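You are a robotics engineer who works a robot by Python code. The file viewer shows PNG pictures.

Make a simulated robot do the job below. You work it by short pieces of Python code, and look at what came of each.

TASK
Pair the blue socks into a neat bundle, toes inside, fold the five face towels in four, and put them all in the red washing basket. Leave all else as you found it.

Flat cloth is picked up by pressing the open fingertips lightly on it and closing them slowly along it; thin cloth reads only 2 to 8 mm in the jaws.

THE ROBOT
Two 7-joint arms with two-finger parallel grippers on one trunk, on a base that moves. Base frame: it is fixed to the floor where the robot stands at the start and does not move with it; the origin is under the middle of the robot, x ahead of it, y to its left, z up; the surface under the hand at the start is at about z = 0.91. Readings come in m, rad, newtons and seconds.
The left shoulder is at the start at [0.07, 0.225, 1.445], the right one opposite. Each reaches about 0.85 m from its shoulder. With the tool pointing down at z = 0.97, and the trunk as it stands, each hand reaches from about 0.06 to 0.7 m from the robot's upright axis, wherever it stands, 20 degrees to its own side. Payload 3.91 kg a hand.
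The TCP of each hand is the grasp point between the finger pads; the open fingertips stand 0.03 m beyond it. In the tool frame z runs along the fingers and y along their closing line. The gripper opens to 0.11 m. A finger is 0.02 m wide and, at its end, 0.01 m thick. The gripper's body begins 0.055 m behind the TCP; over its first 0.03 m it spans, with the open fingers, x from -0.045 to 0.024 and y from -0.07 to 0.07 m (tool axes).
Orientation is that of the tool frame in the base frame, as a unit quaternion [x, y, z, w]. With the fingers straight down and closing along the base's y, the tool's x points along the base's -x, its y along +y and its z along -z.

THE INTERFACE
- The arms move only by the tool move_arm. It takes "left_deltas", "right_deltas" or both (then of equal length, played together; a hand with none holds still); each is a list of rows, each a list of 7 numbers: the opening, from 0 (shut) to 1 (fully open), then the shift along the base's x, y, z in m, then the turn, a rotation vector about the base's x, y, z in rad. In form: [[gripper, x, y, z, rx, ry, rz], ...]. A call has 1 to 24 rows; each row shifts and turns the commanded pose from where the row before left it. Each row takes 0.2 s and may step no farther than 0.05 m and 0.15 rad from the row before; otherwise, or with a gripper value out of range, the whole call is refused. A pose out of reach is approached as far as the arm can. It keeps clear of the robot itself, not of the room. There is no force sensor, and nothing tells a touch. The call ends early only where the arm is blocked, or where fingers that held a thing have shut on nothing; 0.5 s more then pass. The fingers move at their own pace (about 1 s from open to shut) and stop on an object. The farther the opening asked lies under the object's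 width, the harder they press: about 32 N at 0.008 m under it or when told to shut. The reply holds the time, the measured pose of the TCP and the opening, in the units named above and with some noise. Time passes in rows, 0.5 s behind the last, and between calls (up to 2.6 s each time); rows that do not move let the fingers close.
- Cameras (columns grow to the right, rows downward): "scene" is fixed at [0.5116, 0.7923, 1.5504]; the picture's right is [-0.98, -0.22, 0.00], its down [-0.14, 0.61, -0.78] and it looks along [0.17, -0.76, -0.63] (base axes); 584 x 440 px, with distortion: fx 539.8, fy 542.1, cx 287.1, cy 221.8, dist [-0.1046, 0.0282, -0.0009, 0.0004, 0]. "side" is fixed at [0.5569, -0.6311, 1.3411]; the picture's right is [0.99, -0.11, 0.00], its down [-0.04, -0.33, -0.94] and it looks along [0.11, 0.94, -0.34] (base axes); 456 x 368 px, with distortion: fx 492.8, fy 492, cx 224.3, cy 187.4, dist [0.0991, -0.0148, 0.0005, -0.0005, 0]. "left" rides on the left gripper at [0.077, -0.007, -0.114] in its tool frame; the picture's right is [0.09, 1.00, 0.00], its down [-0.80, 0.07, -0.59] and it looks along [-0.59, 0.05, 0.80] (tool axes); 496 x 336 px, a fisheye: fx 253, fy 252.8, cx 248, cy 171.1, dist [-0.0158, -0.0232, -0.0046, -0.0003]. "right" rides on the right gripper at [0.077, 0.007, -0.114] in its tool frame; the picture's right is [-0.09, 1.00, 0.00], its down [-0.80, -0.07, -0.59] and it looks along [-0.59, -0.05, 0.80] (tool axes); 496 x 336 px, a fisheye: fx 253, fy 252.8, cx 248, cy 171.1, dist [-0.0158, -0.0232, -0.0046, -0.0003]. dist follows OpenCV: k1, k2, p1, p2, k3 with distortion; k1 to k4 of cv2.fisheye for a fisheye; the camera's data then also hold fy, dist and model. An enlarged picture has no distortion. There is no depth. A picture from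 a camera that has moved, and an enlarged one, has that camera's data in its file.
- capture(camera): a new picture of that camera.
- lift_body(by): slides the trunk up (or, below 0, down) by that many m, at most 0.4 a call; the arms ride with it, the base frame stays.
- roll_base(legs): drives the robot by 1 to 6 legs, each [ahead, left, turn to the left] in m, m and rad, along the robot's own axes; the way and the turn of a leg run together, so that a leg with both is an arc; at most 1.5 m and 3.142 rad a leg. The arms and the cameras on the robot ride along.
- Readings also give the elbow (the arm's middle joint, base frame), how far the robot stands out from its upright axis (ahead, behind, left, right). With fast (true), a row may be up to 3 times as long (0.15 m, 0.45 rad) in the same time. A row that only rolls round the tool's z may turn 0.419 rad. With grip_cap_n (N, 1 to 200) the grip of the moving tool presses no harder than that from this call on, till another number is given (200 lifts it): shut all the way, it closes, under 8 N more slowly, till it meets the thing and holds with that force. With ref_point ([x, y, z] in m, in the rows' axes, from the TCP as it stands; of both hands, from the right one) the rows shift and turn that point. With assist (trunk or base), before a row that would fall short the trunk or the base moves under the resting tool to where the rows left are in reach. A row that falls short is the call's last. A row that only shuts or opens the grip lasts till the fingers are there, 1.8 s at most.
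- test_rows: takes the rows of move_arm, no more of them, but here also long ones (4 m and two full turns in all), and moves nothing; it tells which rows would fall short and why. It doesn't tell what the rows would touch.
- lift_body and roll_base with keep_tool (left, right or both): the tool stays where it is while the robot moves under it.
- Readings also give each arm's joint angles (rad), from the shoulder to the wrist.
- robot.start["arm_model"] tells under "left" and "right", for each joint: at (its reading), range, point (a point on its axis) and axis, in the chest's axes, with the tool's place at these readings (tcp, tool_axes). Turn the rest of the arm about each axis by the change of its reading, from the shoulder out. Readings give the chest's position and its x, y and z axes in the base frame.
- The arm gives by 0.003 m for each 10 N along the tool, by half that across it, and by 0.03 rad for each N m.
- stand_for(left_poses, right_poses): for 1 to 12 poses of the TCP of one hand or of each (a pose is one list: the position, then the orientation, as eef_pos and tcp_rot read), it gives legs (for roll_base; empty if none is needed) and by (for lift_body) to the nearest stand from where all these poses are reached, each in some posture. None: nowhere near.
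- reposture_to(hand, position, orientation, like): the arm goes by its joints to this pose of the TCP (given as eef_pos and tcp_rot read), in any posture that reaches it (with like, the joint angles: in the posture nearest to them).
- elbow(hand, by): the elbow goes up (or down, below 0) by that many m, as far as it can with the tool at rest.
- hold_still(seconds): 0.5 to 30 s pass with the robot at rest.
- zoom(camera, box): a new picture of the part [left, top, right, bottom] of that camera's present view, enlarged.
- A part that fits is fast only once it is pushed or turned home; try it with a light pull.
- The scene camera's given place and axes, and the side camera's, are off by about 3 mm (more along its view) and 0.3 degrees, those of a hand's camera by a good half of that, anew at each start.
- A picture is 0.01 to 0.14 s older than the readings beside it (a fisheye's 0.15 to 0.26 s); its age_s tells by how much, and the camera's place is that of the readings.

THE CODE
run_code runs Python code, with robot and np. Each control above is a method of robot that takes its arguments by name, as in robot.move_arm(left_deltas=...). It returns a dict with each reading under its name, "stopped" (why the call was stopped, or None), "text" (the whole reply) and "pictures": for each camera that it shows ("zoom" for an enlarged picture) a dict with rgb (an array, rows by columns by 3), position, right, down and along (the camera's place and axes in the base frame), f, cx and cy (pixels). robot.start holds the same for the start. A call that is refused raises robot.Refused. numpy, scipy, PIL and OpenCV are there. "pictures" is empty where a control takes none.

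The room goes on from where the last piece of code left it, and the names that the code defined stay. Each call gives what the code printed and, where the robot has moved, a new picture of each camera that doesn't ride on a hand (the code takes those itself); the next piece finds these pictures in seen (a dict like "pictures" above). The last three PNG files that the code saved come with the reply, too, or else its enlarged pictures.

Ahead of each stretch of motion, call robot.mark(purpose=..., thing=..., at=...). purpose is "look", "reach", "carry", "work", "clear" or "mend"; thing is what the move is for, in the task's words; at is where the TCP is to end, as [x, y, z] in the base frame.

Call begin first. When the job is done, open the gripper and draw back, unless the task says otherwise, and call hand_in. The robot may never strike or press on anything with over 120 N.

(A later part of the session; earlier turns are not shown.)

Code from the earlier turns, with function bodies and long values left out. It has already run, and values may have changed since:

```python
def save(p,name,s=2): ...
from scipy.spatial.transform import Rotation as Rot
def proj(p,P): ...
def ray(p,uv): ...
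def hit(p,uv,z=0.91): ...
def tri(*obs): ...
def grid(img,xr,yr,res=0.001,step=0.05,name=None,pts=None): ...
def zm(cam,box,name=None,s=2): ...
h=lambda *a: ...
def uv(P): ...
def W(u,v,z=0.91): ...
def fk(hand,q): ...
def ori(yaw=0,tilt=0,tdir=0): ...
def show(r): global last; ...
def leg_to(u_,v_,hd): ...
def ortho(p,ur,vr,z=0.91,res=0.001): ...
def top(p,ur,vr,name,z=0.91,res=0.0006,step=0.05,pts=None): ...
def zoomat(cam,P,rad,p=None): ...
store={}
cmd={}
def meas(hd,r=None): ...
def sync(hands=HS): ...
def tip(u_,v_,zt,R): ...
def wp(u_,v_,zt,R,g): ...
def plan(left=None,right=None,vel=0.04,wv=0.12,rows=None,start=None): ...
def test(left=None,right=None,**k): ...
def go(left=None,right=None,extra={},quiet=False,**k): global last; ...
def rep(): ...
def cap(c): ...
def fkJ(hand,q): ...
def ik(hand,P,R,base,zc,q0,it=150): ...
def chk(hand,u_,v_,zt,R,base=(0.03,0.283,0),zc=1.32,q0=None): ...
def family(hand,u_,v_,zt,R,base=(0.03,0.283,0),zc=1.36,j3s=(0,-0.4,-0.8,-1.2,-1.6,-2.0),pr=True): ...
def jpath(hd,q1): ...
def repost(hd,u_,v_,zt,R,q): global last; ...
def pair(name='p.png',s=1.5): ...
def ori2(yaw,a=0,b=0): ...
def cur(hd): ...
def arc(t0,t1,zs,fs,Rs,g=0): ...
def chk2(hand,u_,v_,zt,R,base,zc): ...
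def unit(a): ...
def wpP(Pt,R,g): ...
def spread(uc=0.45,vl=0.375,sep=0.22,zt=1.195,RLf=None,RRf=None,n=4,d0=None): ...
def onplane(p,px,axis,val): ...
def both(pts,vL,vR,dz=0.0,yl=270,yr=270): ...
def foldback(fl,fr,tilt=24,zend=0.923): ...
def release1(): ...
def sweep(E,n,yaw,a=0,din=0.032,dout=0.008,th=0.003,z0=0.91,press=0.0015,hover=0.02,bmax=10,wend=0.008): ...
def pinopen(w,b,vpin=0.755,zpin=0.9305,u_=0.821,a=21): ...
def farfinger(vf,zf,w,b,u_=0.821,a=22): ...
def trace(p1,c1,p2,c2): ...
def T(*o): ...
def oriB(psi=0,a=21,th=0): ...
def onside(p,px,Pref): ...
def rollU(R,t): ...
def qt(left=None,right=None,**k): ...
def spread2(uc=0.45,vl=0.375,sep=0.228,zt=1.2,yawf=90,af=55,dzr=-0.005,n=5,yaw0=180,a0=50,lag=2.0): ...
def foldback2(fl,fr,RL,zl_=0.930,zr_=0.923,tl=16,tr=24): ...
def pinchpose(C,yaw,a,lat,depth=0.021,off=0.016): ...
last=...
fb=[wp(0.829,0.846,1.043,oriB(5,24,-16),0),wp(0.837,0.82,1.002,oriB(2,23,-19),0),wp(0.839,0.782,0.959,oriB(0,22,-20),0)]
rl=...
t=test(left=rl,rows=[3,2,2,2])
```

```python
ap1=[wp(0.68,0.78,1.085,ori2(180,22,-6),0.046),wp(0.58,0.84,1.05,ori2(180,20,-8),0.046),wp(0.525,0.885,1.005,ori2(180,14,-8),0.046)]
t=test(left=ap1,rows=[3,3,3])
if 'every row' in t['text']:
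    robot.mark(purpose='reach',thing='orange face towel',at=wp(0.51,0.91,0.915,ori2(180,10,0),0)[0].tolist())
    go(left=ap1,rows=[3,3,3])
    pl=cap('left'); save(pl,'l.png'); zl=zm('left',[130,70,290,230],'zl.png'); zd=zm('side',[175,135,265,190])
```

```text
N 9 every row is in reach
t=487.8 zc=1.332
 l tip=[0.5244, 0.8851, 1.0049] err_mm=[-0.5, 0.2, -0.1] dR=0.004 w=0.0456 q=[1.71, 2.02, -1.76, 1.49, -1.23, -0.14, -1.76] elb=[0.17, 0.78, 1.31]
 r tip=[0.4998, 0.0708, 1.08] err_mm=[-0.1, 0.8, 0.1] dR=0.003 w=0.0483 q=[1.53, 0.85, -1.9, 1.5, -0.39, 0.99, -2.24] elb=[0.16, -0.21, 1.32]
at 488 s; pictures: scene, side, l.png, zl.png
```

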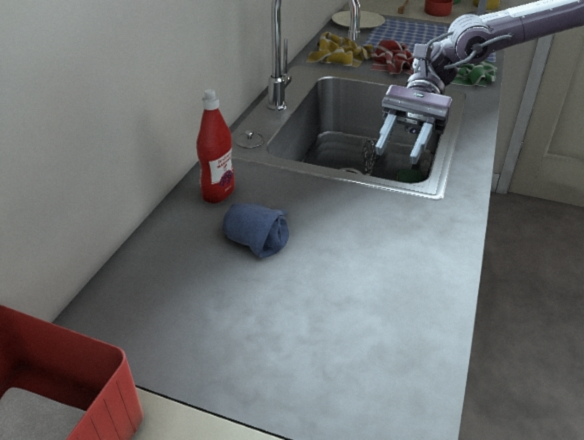

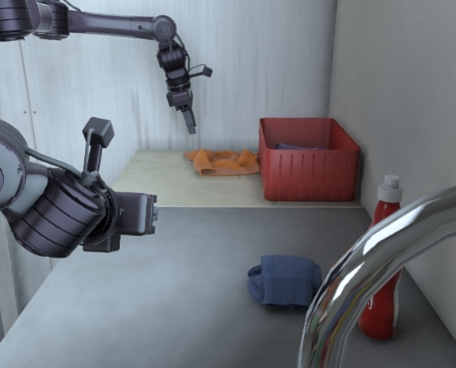

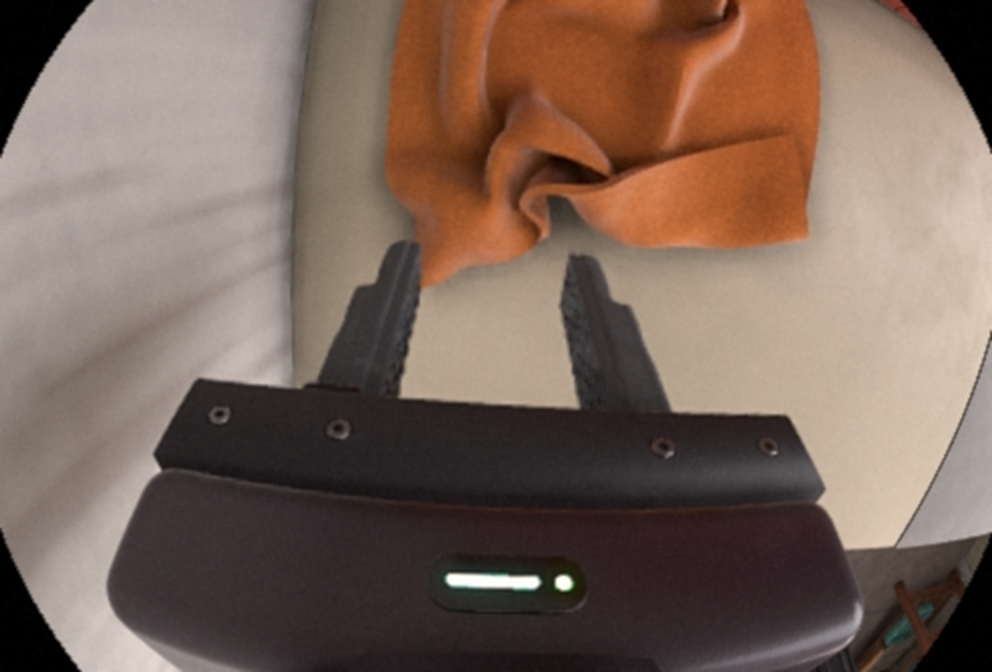

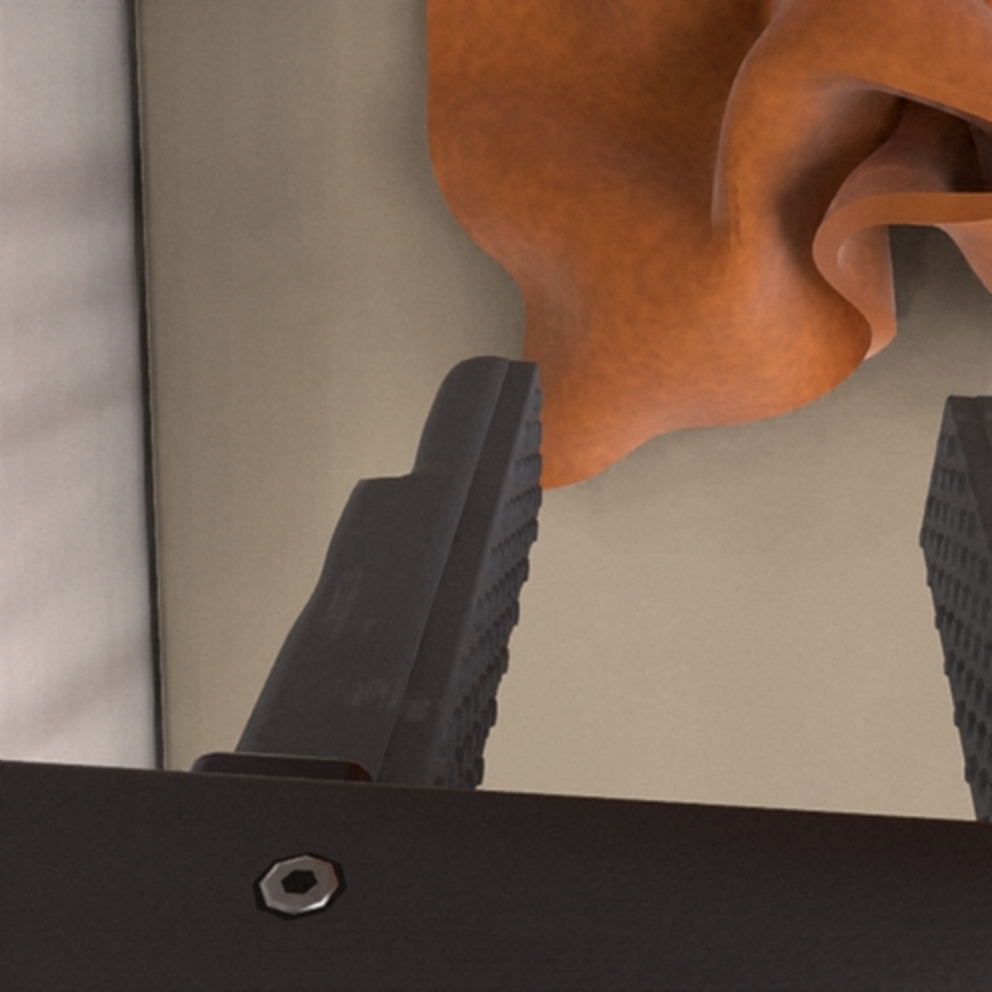

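```python
T((zl,h(525,492)),(zd,h(82,290)))
trace(zl,[(545,488),(590,478),(650,438),(720,425),(790,412),(850,378),(870,350)],zd,[(82,295),(120,320),(135,340),(165,357),(185,352)])
print()
trace(zl,[(530,360),(522,290),(480,248),(440,190),(428,120)],zd,[(82,287),(130,268),(180,248),(215,240),(250,243),(330,245)])
top(pl,(0.44,0.66),(0.72,1.02),'t.png',z=0.918,res=0.0003,step=0.02)
print('wall',uv(hit(zl,h(150,400),0.91)))
```

```text
[0.4875 0.9312 0.9194] [1.4 1.4]
(545, 488) [0.4882 0.9276 0.9187] 0.001
(590, 478) [0.4908 0.919  0.9202] 0.0
(650, 438) [0.4995 0.9089 0.9177] 0.0001
(720, 425) [0.5039 0.8962 0.9187] 0.0
(790, 412) [0.508  0.8839 0.9181] 0.0
(850, 378) [0.5153 0.874  0.9163] 0.0001
(870, 350) [0.5206 0.8713 0.9158] 0.0

(530, 360) [0.5134 0.9291 0.9306] 0.0
(522, 290) [0.5256 0.9303 0.9342] 0.0001
(480, 248) [0.5315 0.938  0.933 ] 0.0001
(440, 190) [0.5394 0.9461 0.9301] 0.0001
(428, 120) [0.5503 0.9489 0.9291] 0.0002
wall [0.4904 1.0093 0.91  ]
at 488 s; pictures: t.png
```

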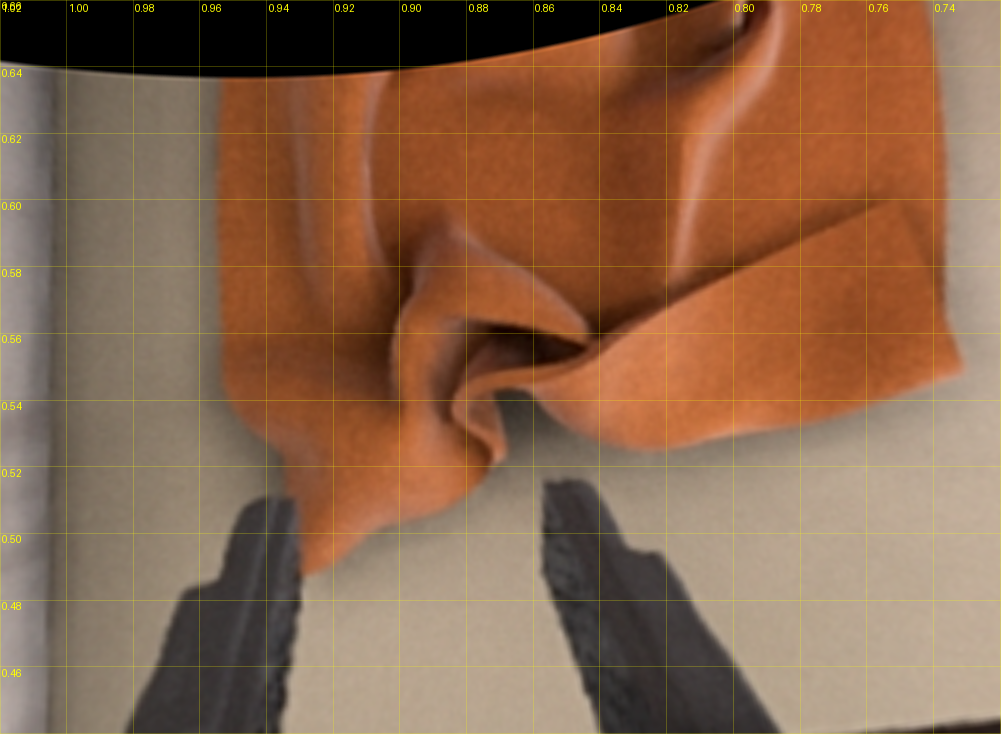

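```python
ap=[wp(0.52,0.89,1.0,ori2(240,6,-4),0.044),wp(0.513,0.905,0.985,ori2(300,4,0),0.042),wp(0.509,0.917,0.965,ori2(356,0,0),0.042)]
ws=sweep((0.508,0.931),(0.05,-1),360,a=0,din=0.030,dout=0.012,bmax=3.5,hover=0.03)
print('pinch',qt(left=ap+ws)[:200])
up=[wp(0.505,0.885,0.98,ori2(345,3,0),0),wp(0.545,0.77,1.03,ori2(285,8,0),0),wp(0.61,0.62,1.08,ori2(220,18,0),0),wp(0.615,0.49,1.18,ori2(165,30,0),0),wp(0.58,0.40,1.31,ori2(120,44,0),0)]
st={'left':(ws[-1][0],ws[-1][1],0)}
spr=[wp(0.56,0.395,1.29,ori2(160,30,0),0),wp(0.52,0.385,1.25,ori2(215,15,0),0),wp(0.46,0.375,1.2,ori2(270,5,0),0),wp(0.615,0.385,1.03,rollU(ori2(270,8,0),8),0),wp(0.50,0.385,0.924,rollU(ori2(270,10,0),24),0)]
def longtest(ws_):
    "one long row per waypoint"
    rows=[];P,R,g=cmd['left']
    for P2,R2,g2 in ws_:
        rows.append(np.r_[min(1,g2/0.11),P2-P,Rot.from_matrix(R2@R.T).as_rotvec()].tolist()); P,R=P2,R2
    return robot.test_rows(left_deltas=rows)['text']
try: print(longtest(ap+ws[1:2]+up+spr)[:400])
except Exception as e: print(e)
```

```text
pinch every row is in reach
left hand would fall short: row 14 (row 14: joint 1, 2 at its end (1 is at the shoulder); short by 0.042 m and 0.07 rad; another posture of the arm reaches the last pose; with assist the robot looks for a place from which the rows are in reach)
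at 488 s; pictures: scene, side
```

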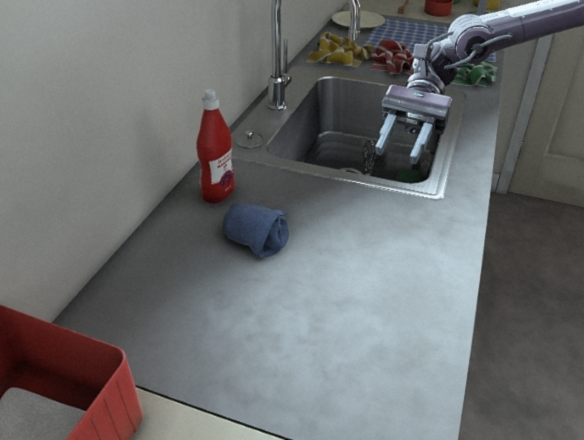

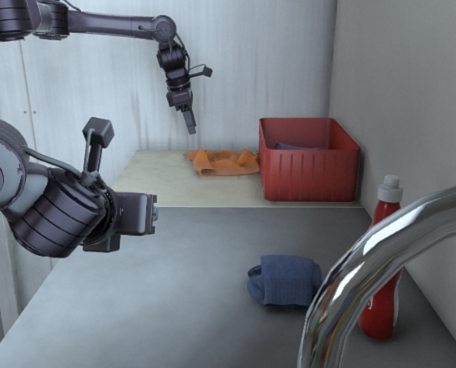

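```python
for z2,z3,u3,a2,a3 in ((1.0,1.02,0.63,12,20),(0.99,1.0,0.62,10,15),(1.02,1.05,0.66,20,25),(1.0,1.03,0.58,15,25),(1.03,1.06,0.64,22,28),(1.0,1.0,0.66,20,24)):
    def oriL(yaw,t): return ori(yaw,t,0)
    up=[wp(0.505,0.885,0.975,ori(345,4,0),0),wp(0.55,0.77,z2,ori(290,a2,0),0),wp(u3,0.60,z3,ori(220,a3,0),0),wp(0.62,0.46,z3+0.10,ori2(165,30,0),0),wp(0.58,0.40,1.31,ori2(120,44,0),0)]
    print(z2,z3,u3,a2,a3,longtest(ap+ws[1:2]+up+spr)[:130])
```

```text
1.0 1.02 0.63 12 20 every row is in reach
0.99 1.0 0.62 10 15 every row is in reach
1.02 1.05 0.66 20 25 every row is in reach
1.0 1.03 0.58 15 25 every row is in reach
1.03 1.06 0.64 22 28 every row is in reach
1.0 1.0 0.66 20 24 every row is in reach
at 488 s; pictures: scene, side
```

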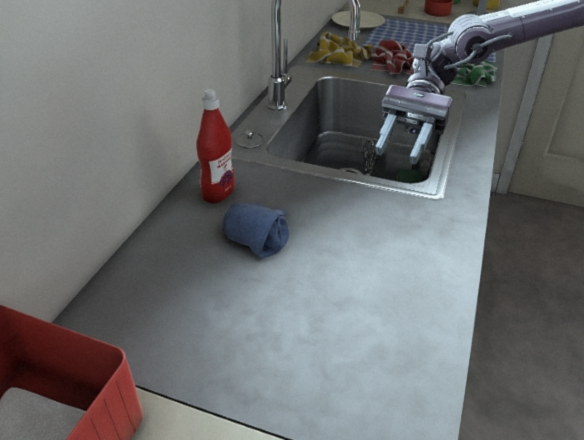

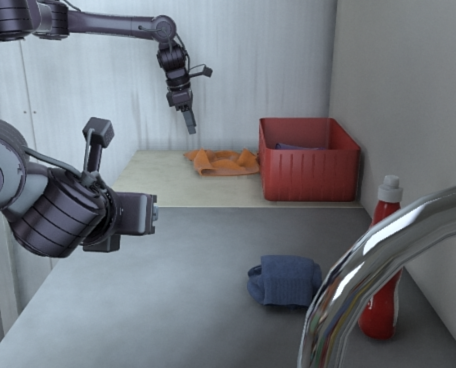

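```python
up=[wp(0.505,0.885,0.975,ori(352,4,0),0),wp(0.55,0.77,1.015,ori(340,16,0),0),wp(0.62,0.60,1.05,ori(315,24,0),0),wp(0.62,0.47,1.16,ori(255,27,0),0),wp(0.595,0.41,1.28,ori2(185,36,0),0),wp(0.58,0.40,1.31,ori2(120,44,0),0)]
print(longtest(ap+ws[1:2]+up+spr)[:200])
ap=[wp(0.519,0.89,0.998,ori2(240,6,-4),0.044),wp(0.513,0.90,0.98,ori2(300,3,0),0.042),wp(0.508,0.916,0.955,ori2(360,0,-2),0.042)]
assert 'every row' in qt(left=ap)
go(left=ap,wv=0.14)
pl=cap('left'); save(pl,'l.png'); zl=zm('left',[170,60,330,220],'zl.png'); zd=zm('side',[160,95,250,185],'zd.png')
```

```text
every row is in reach
t=493.0 zc=1.330
 l tip=[0.5078, 0.9164, 0.9547] err_mm=[-0.1, 0.5, -0.3] dR=0.004 w=0.0426 q=[1.42, 1.68, -1.81, 0.93, -1.28, 0.28, 1.2] elb=[0.27, 0.77, 1.33]
 r tip=[0.5001, 0.0706, 1.0799] err_mm=[0.1, 0.6, -0.0] dR=0.003 w=0.0483 q=[1.53, 0.86, -1.9, 1.51, -0.4, 0.99, -2.25] elb=[0.16, -0.21, 1.32]
at 493 s; pictures: scene, side, l.png, zl.png, zd.png
```

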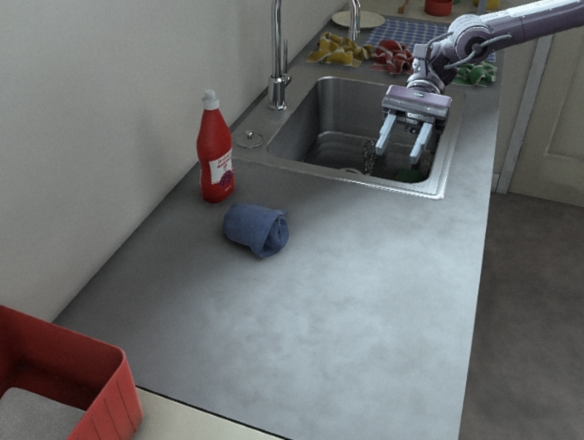

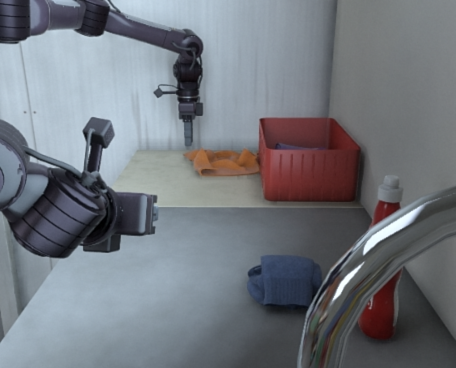

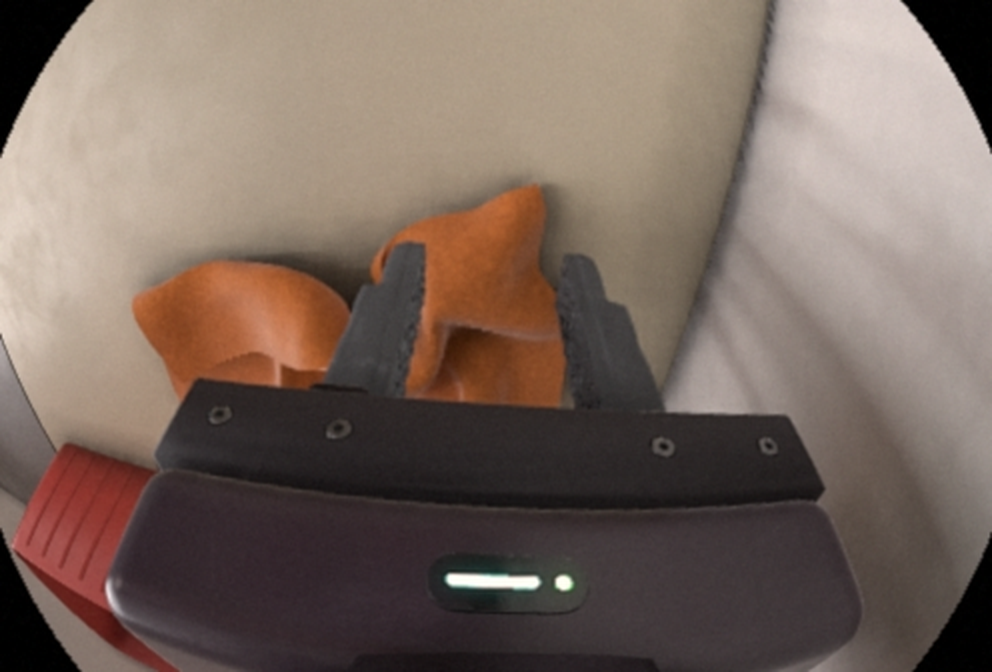

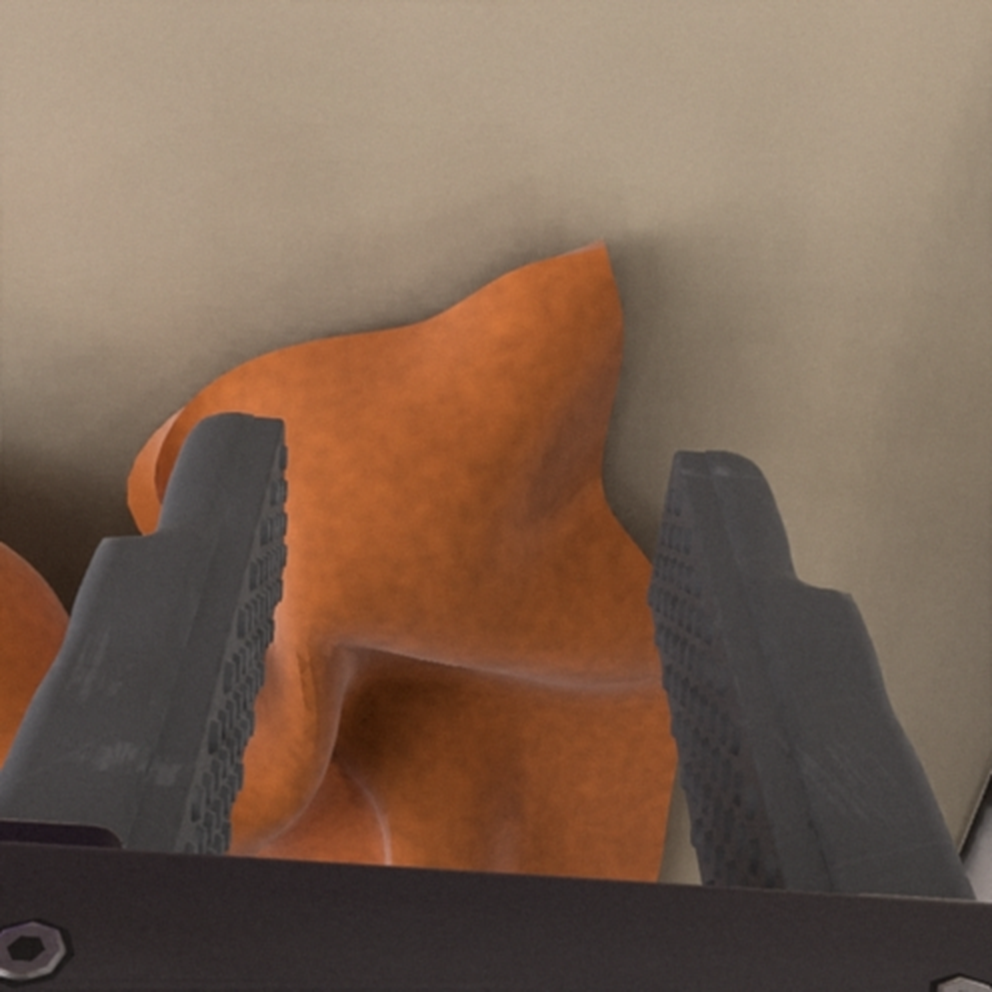

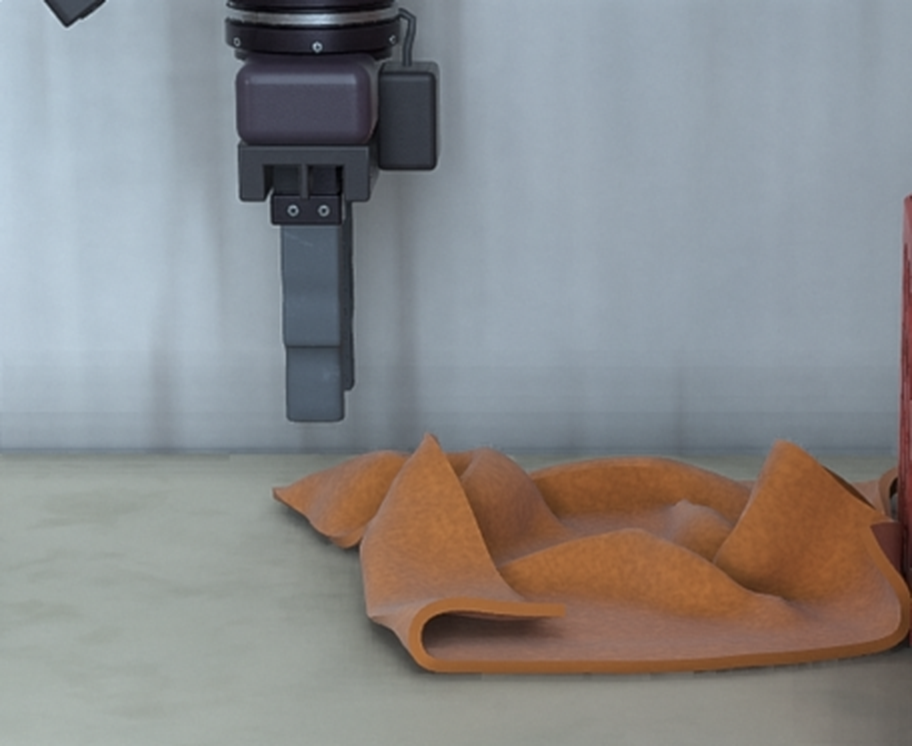

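```python
T((zl,h(605,241)),(zd,h(274,491)))
for q in ((622,320),(610,420),(603,485),(650,570),(500,277),(425,320),(280,350)): print(q,uv(hit(zl,h(*q),0.918)))
```

```text
[0.4887 0.9286 0.9195] [0.3 0.3]
(622, 320) [0.4991 0.9324 0.918 ]
(610, 420) [0.5135 0.9329 0.918 ]
(603, 485) [0.5237 0.9334 0.918 ]
(650, 570) [0.5369 0.9424 0.918 ]
(500, 277) [0.495  0.9157 0.918 ]
(425, 320) [0.5019 0.9062 0.918 ]
(280, 350) [0.5082 0.8868 0.918 ]
at 493 s; pictures: none, as the robot has not moved
```

```python
print('wall',uv(hit(pl,h(745,155),0.91)),uv(hit(pl,h(690,320),0.91)))
ws=sweep((0.508,0.932),(0,-1),360,a=0,din=0.027,dout=0.008,bmax=3.0)
assert 'every row' in qt(left=ws[1:])
go(left=ws[1:]+[ws[-1]],rows=[3,3,4,1])
w=last['left_gripper_width']; assert 0.003<w<0.011,w
zl=zm('left',[190,90,310,210],'zl.png')
print(longtest(up+spr)[:200])
```

```text
wall [0.4646 1.0108 0.91  ] [0.546  1.0082 0.91  ]
t=495.7 zc=1.330
 l tip=[0.5079, 0.91, 0.9132] err_mm=[-0.0, 1.0, 2.0] dR=0.007 w=0.0042 q=[1.32, 1.62, -1.92, 0.92, -1.1, 0.41, 1.3] elb=[0.29, 0.77, 1.32]
 r tip=[0.4996, 0.0704, 1.08] err_mm=[-0.4, 0.4, 0.1] dR=0.003 w=0.0483 q=[1.53, 0.85, -1.9, 1.51, -0.4, 0.99, -2.25] elb=[0.16, -0.21, 1.32]
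every row is in reach
at 496 s; pictures: scene, side, zl.png
```

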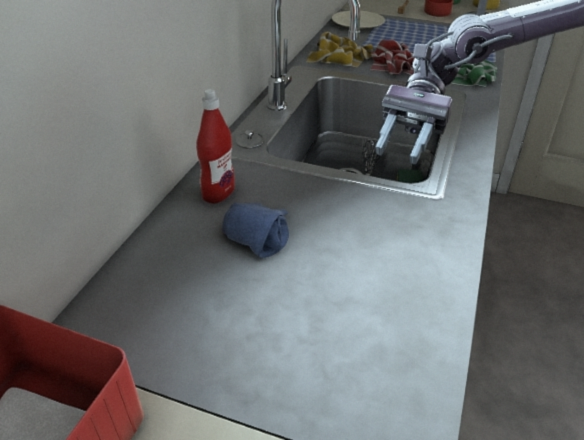

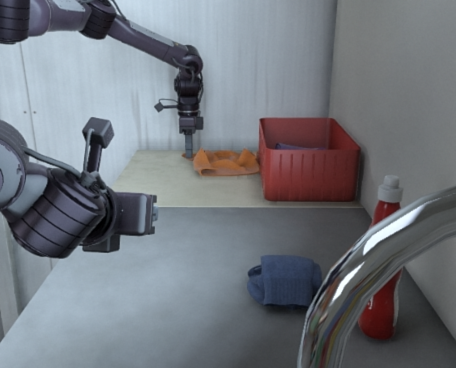

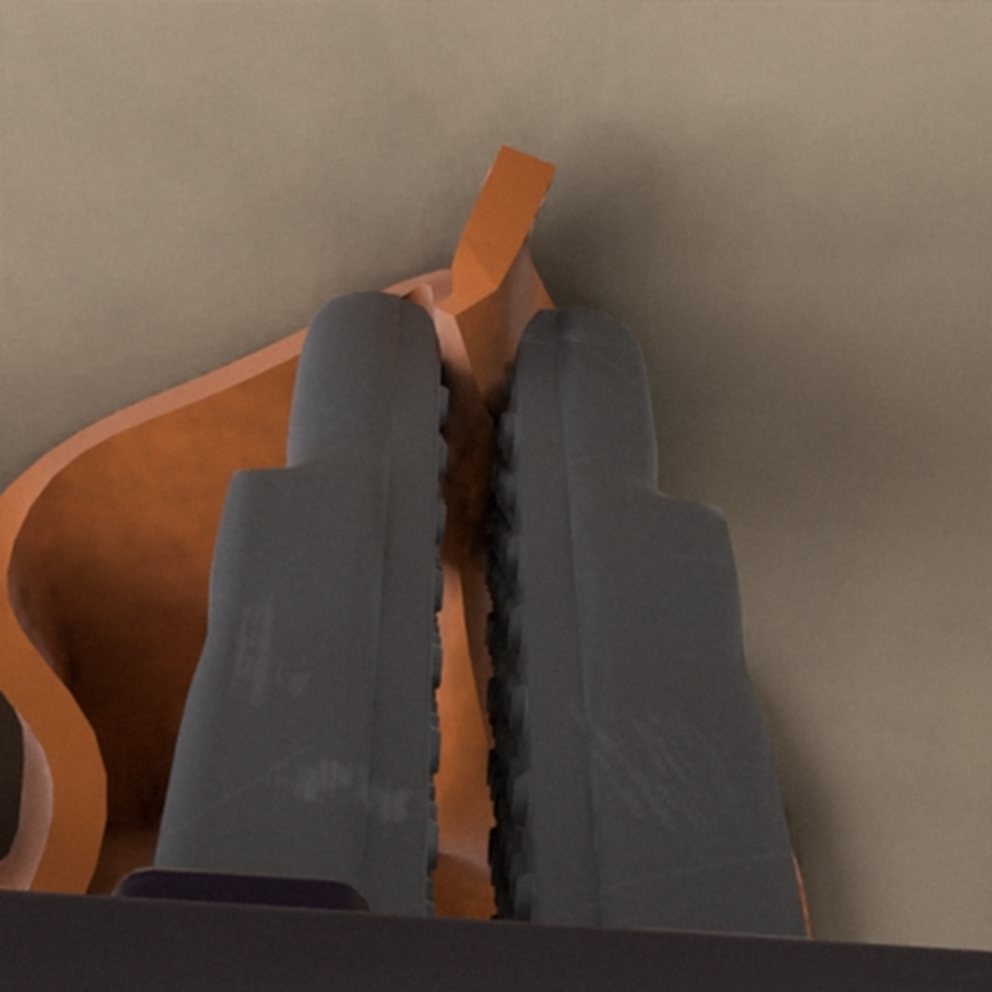

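```python
cr=cur('right')
wr=[wp(0.50+0.025*f,0.07+0.09*f,1.08+0.005*f,ori2(262+2*f,68+5*f,0),0.048-0.006*f) for f in (0.02,0.1,0.3,0.6,0.85,1.0)]
rows=[3,4,5,7,9,9]
robot.mark(purpose='work',thing='orange face towel',at=up[-1][0].tolist())
go(left=up,right=wr,rows=rows)
last=robot.hold_still(seconds=8)
zs=zm('scene',[190,60,410,390],'zs.png'); zd=zm('side',[110,0,290,225],'zd.png'); zr=zm('right',[170,0,330,130],'zr.png'); zl=zm('left',[170,60,350,230])
```

```text
t=505.3 zc=1.331
 l tip=[0.5808, 0.3997, 1.3104] err_mm=[0.8, -0.1, 0.3] dR=0.007 w=0.0042 q=[2.69, 1.5, -2.01, 2.08, -1.31, 0.43, -1.48] elb=[0.31, 0.76, 1.36]
 r tip=[0.5248, 0.1593, 1.0852] err_mm=[-0.3, -0.6, 0.3] dR=0.010 w=0.0423 q=[1.43, 0.69, -1.81, 1.49, -0.29, 0.9, -2.13] elb=[0.2, -0.19, 1.29]
at 513 s; pictures: scene, side, zs.png, zd.png, zr.png
```

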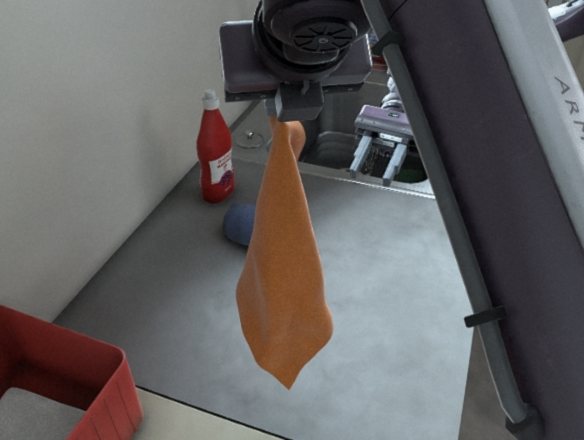

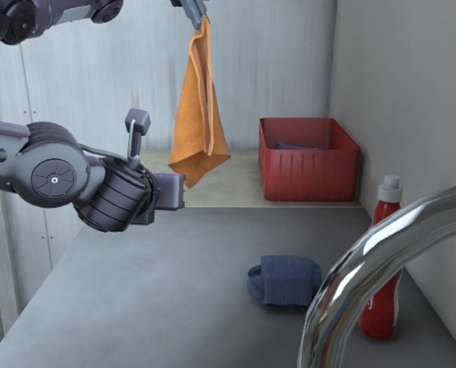

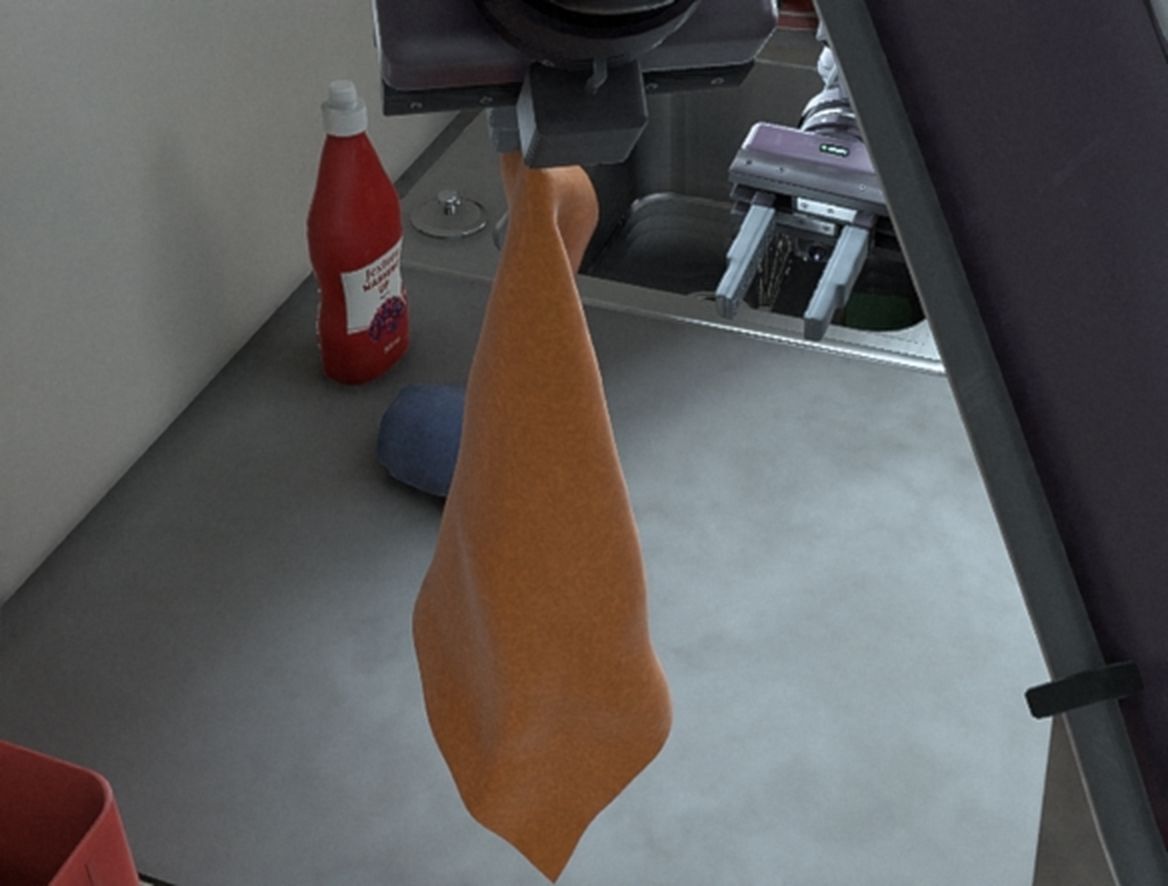

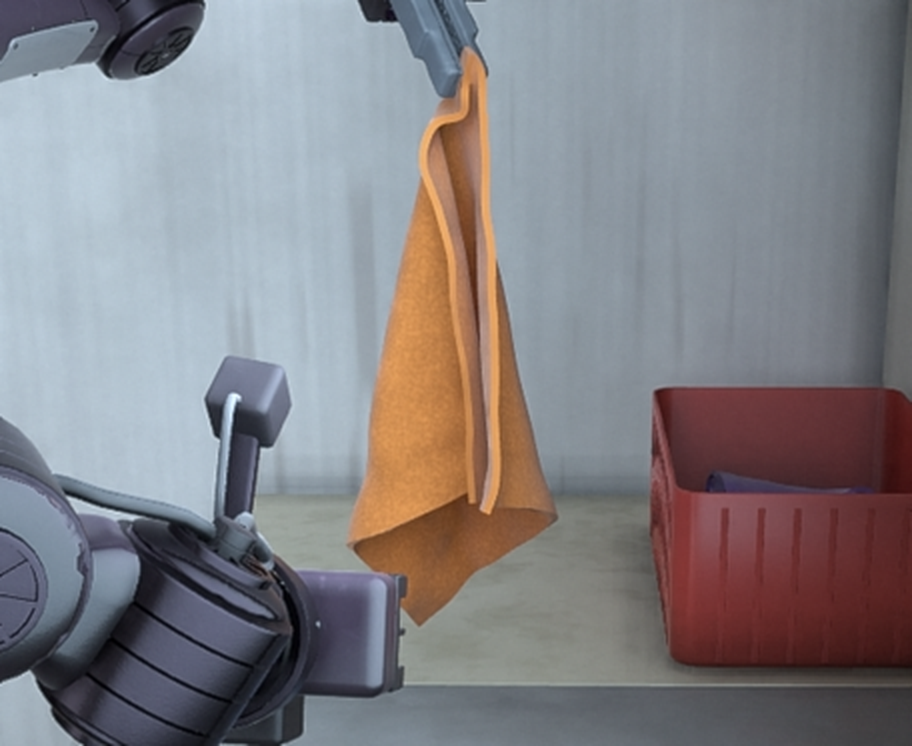

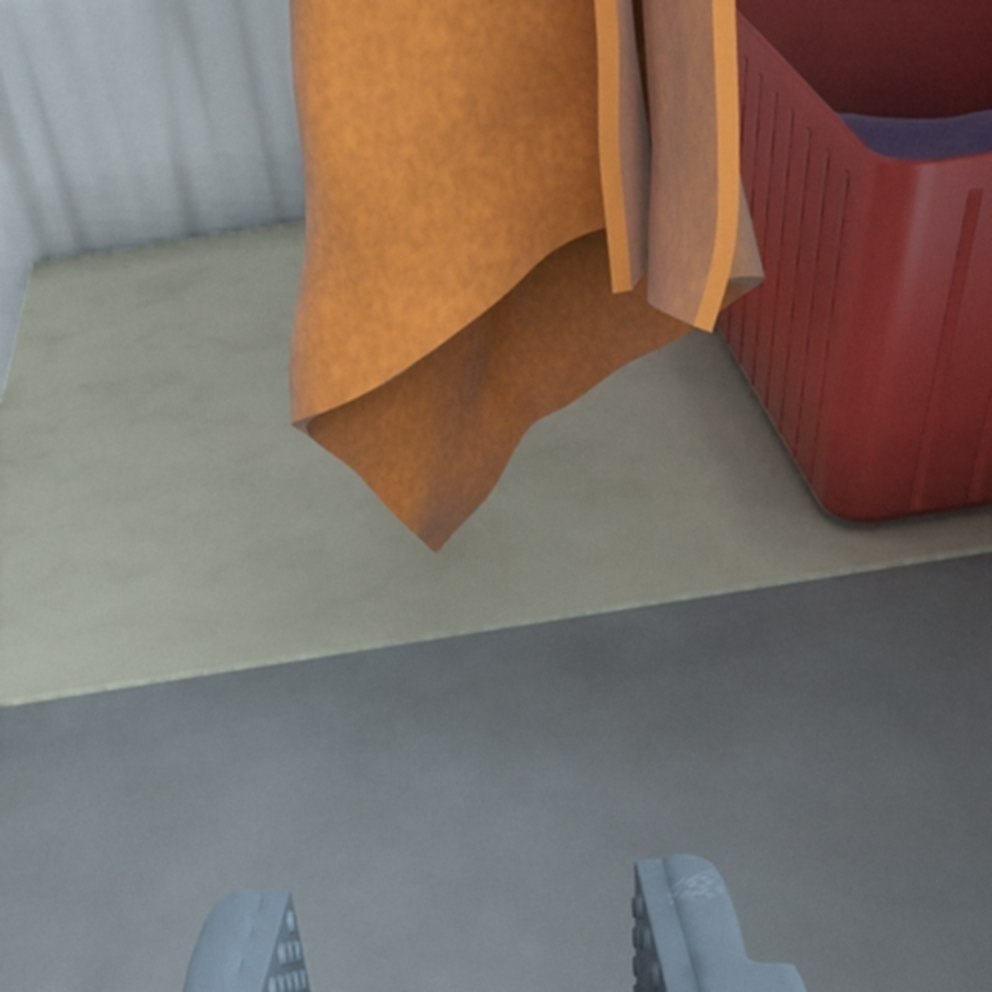

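```python
C1=T((zd,h(472,501)),(zr,h(622,292))); C2=T((zd,h(486,512)),(zr,h(705,329)))
save(zl,'zl.png'); zd2=zm('side',[175,5,235,65],'zd.png')
```

```text
[0.585  0.3628 1.0841] [0.6 0.6]
[0.5947 0.3243 1.0888] [0.3 0.3]
at 513 s; pictures: zl.png, zd.png
```

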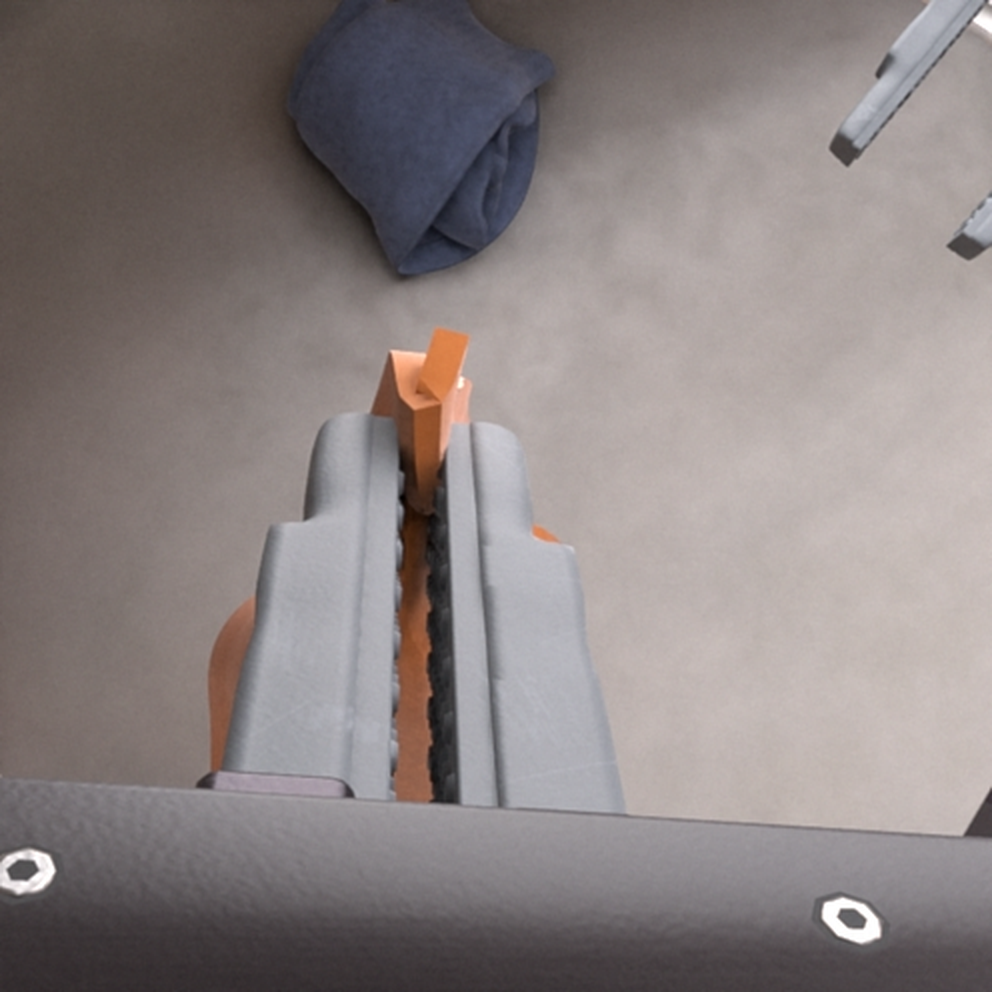

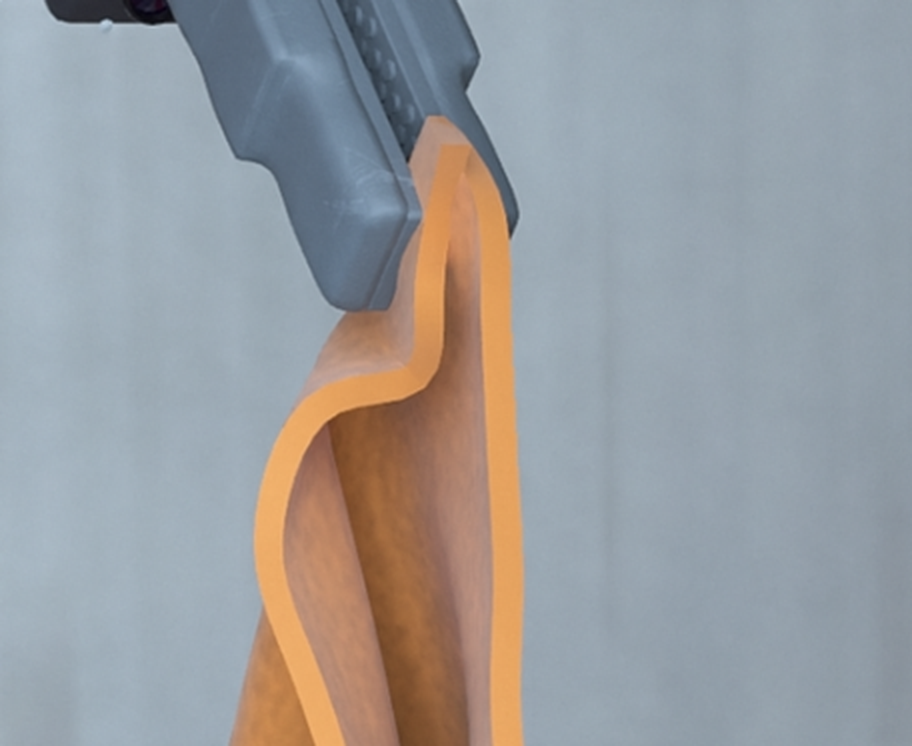

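```python
Rp=ori2(256,74,0)
so=[wp(0.563,0.285,1.118,Rp,0.028)]
assert 'every row' in qt(right=so,rows=[5])
robot.mark(purpose='reach',thing='orange face towel',at=wp(0.585,0.375,1.097,Rp,0)[0].tolist())
zr0=zr
go(right=so,rows=[5])
zr=zm('right',[190,50,330,190],'zr.png'); zd=zm('side',[160,100,260,190],'zd.png')
```

```text
t=515.2 zc=1.331
 l tip=[0.581, 0.3999, 1.3103] err_mm=[0.9, -0.0, 0.2] dR=0.008 w=0.0042 q=[2.69, 1.5, -2.01, 2.08, -1.31, 0.43, -1.47] elb=[0.31, 0.76, 1.36]
 r tip=[0.5628, 0.2845, 1.1176] err_mm=[-0.1, -0.5, -0.4] dR=0.005 w=0.0273 q=[1.37, 0.48, -1.68, 1.55, -0.24, 0.52, -1.96] elb=[0.24, -0.14, 1.27]
at 516 s; pictures: scene, side, zr.png, zd.png
```

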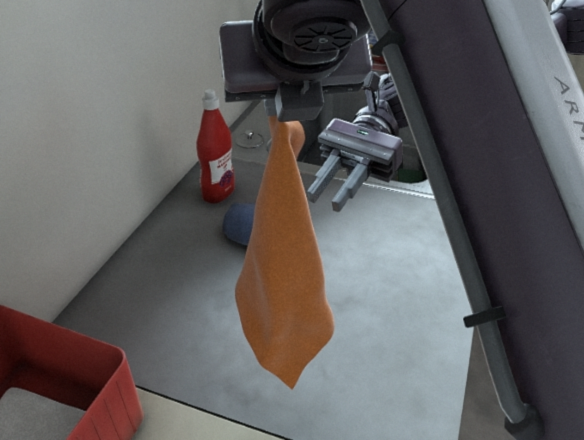

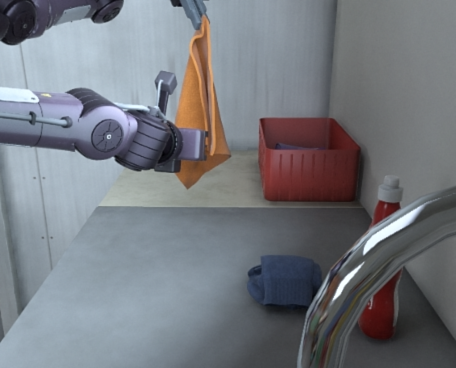

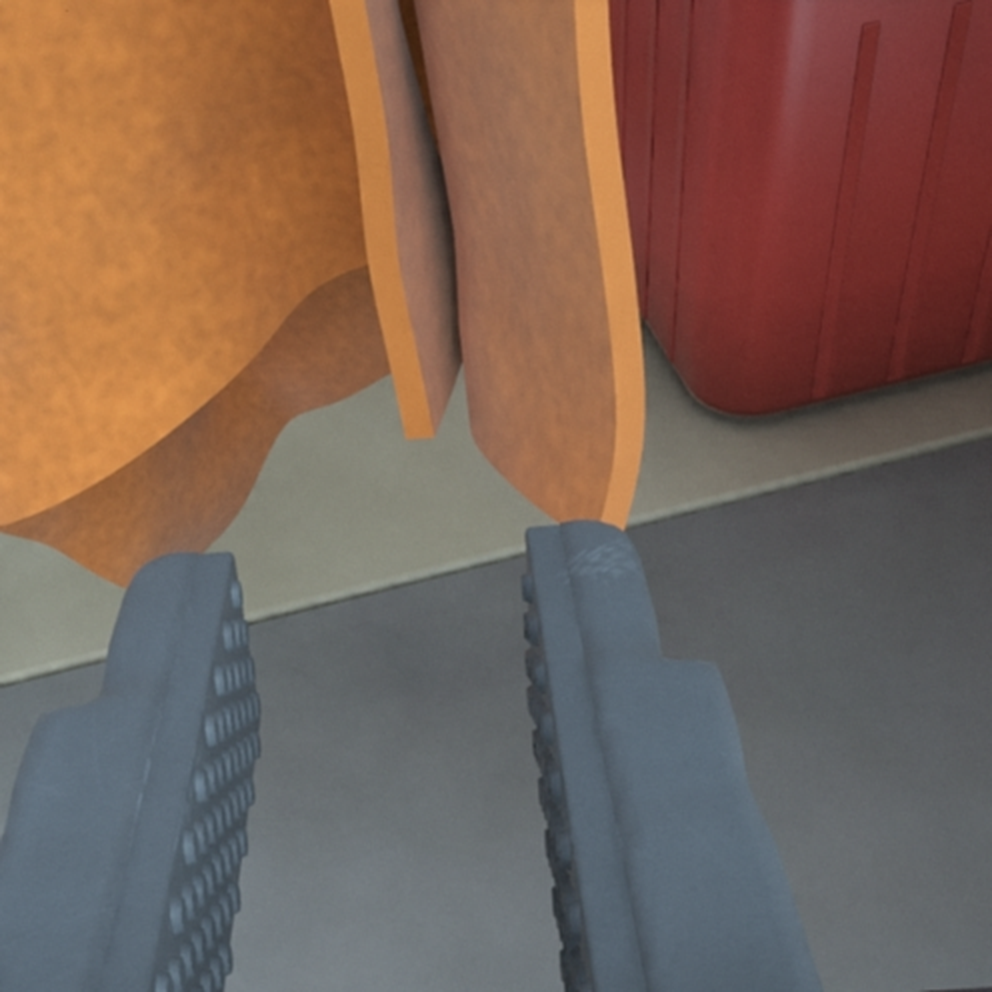

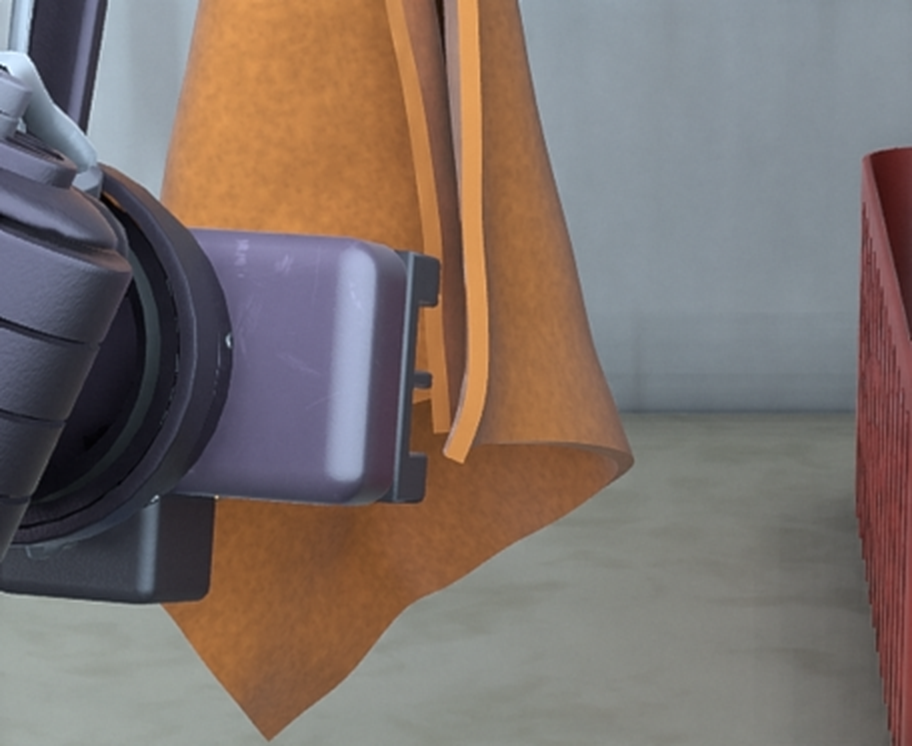

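```python
import inspect
print(cur('left'),cur('right'))
G=T((zr,h(419,437)),(zd,h(441,432)))
F=T((zr,h(612,535)),(zd,h(455,461)))
save(zr,'a.png',2); save(zd,'b.png',2)
pl,pr=pair('c.png')
```

```text
[0.58 0.4  1.31] [0.563 0.285 1.118]
[0.587  0.3636 1.0819] [4.7 4.7]
[0.5971 0.3193 1.0905] [1.1 1.1]
at 517 s; pictures: a.png, b.png, c.png
```

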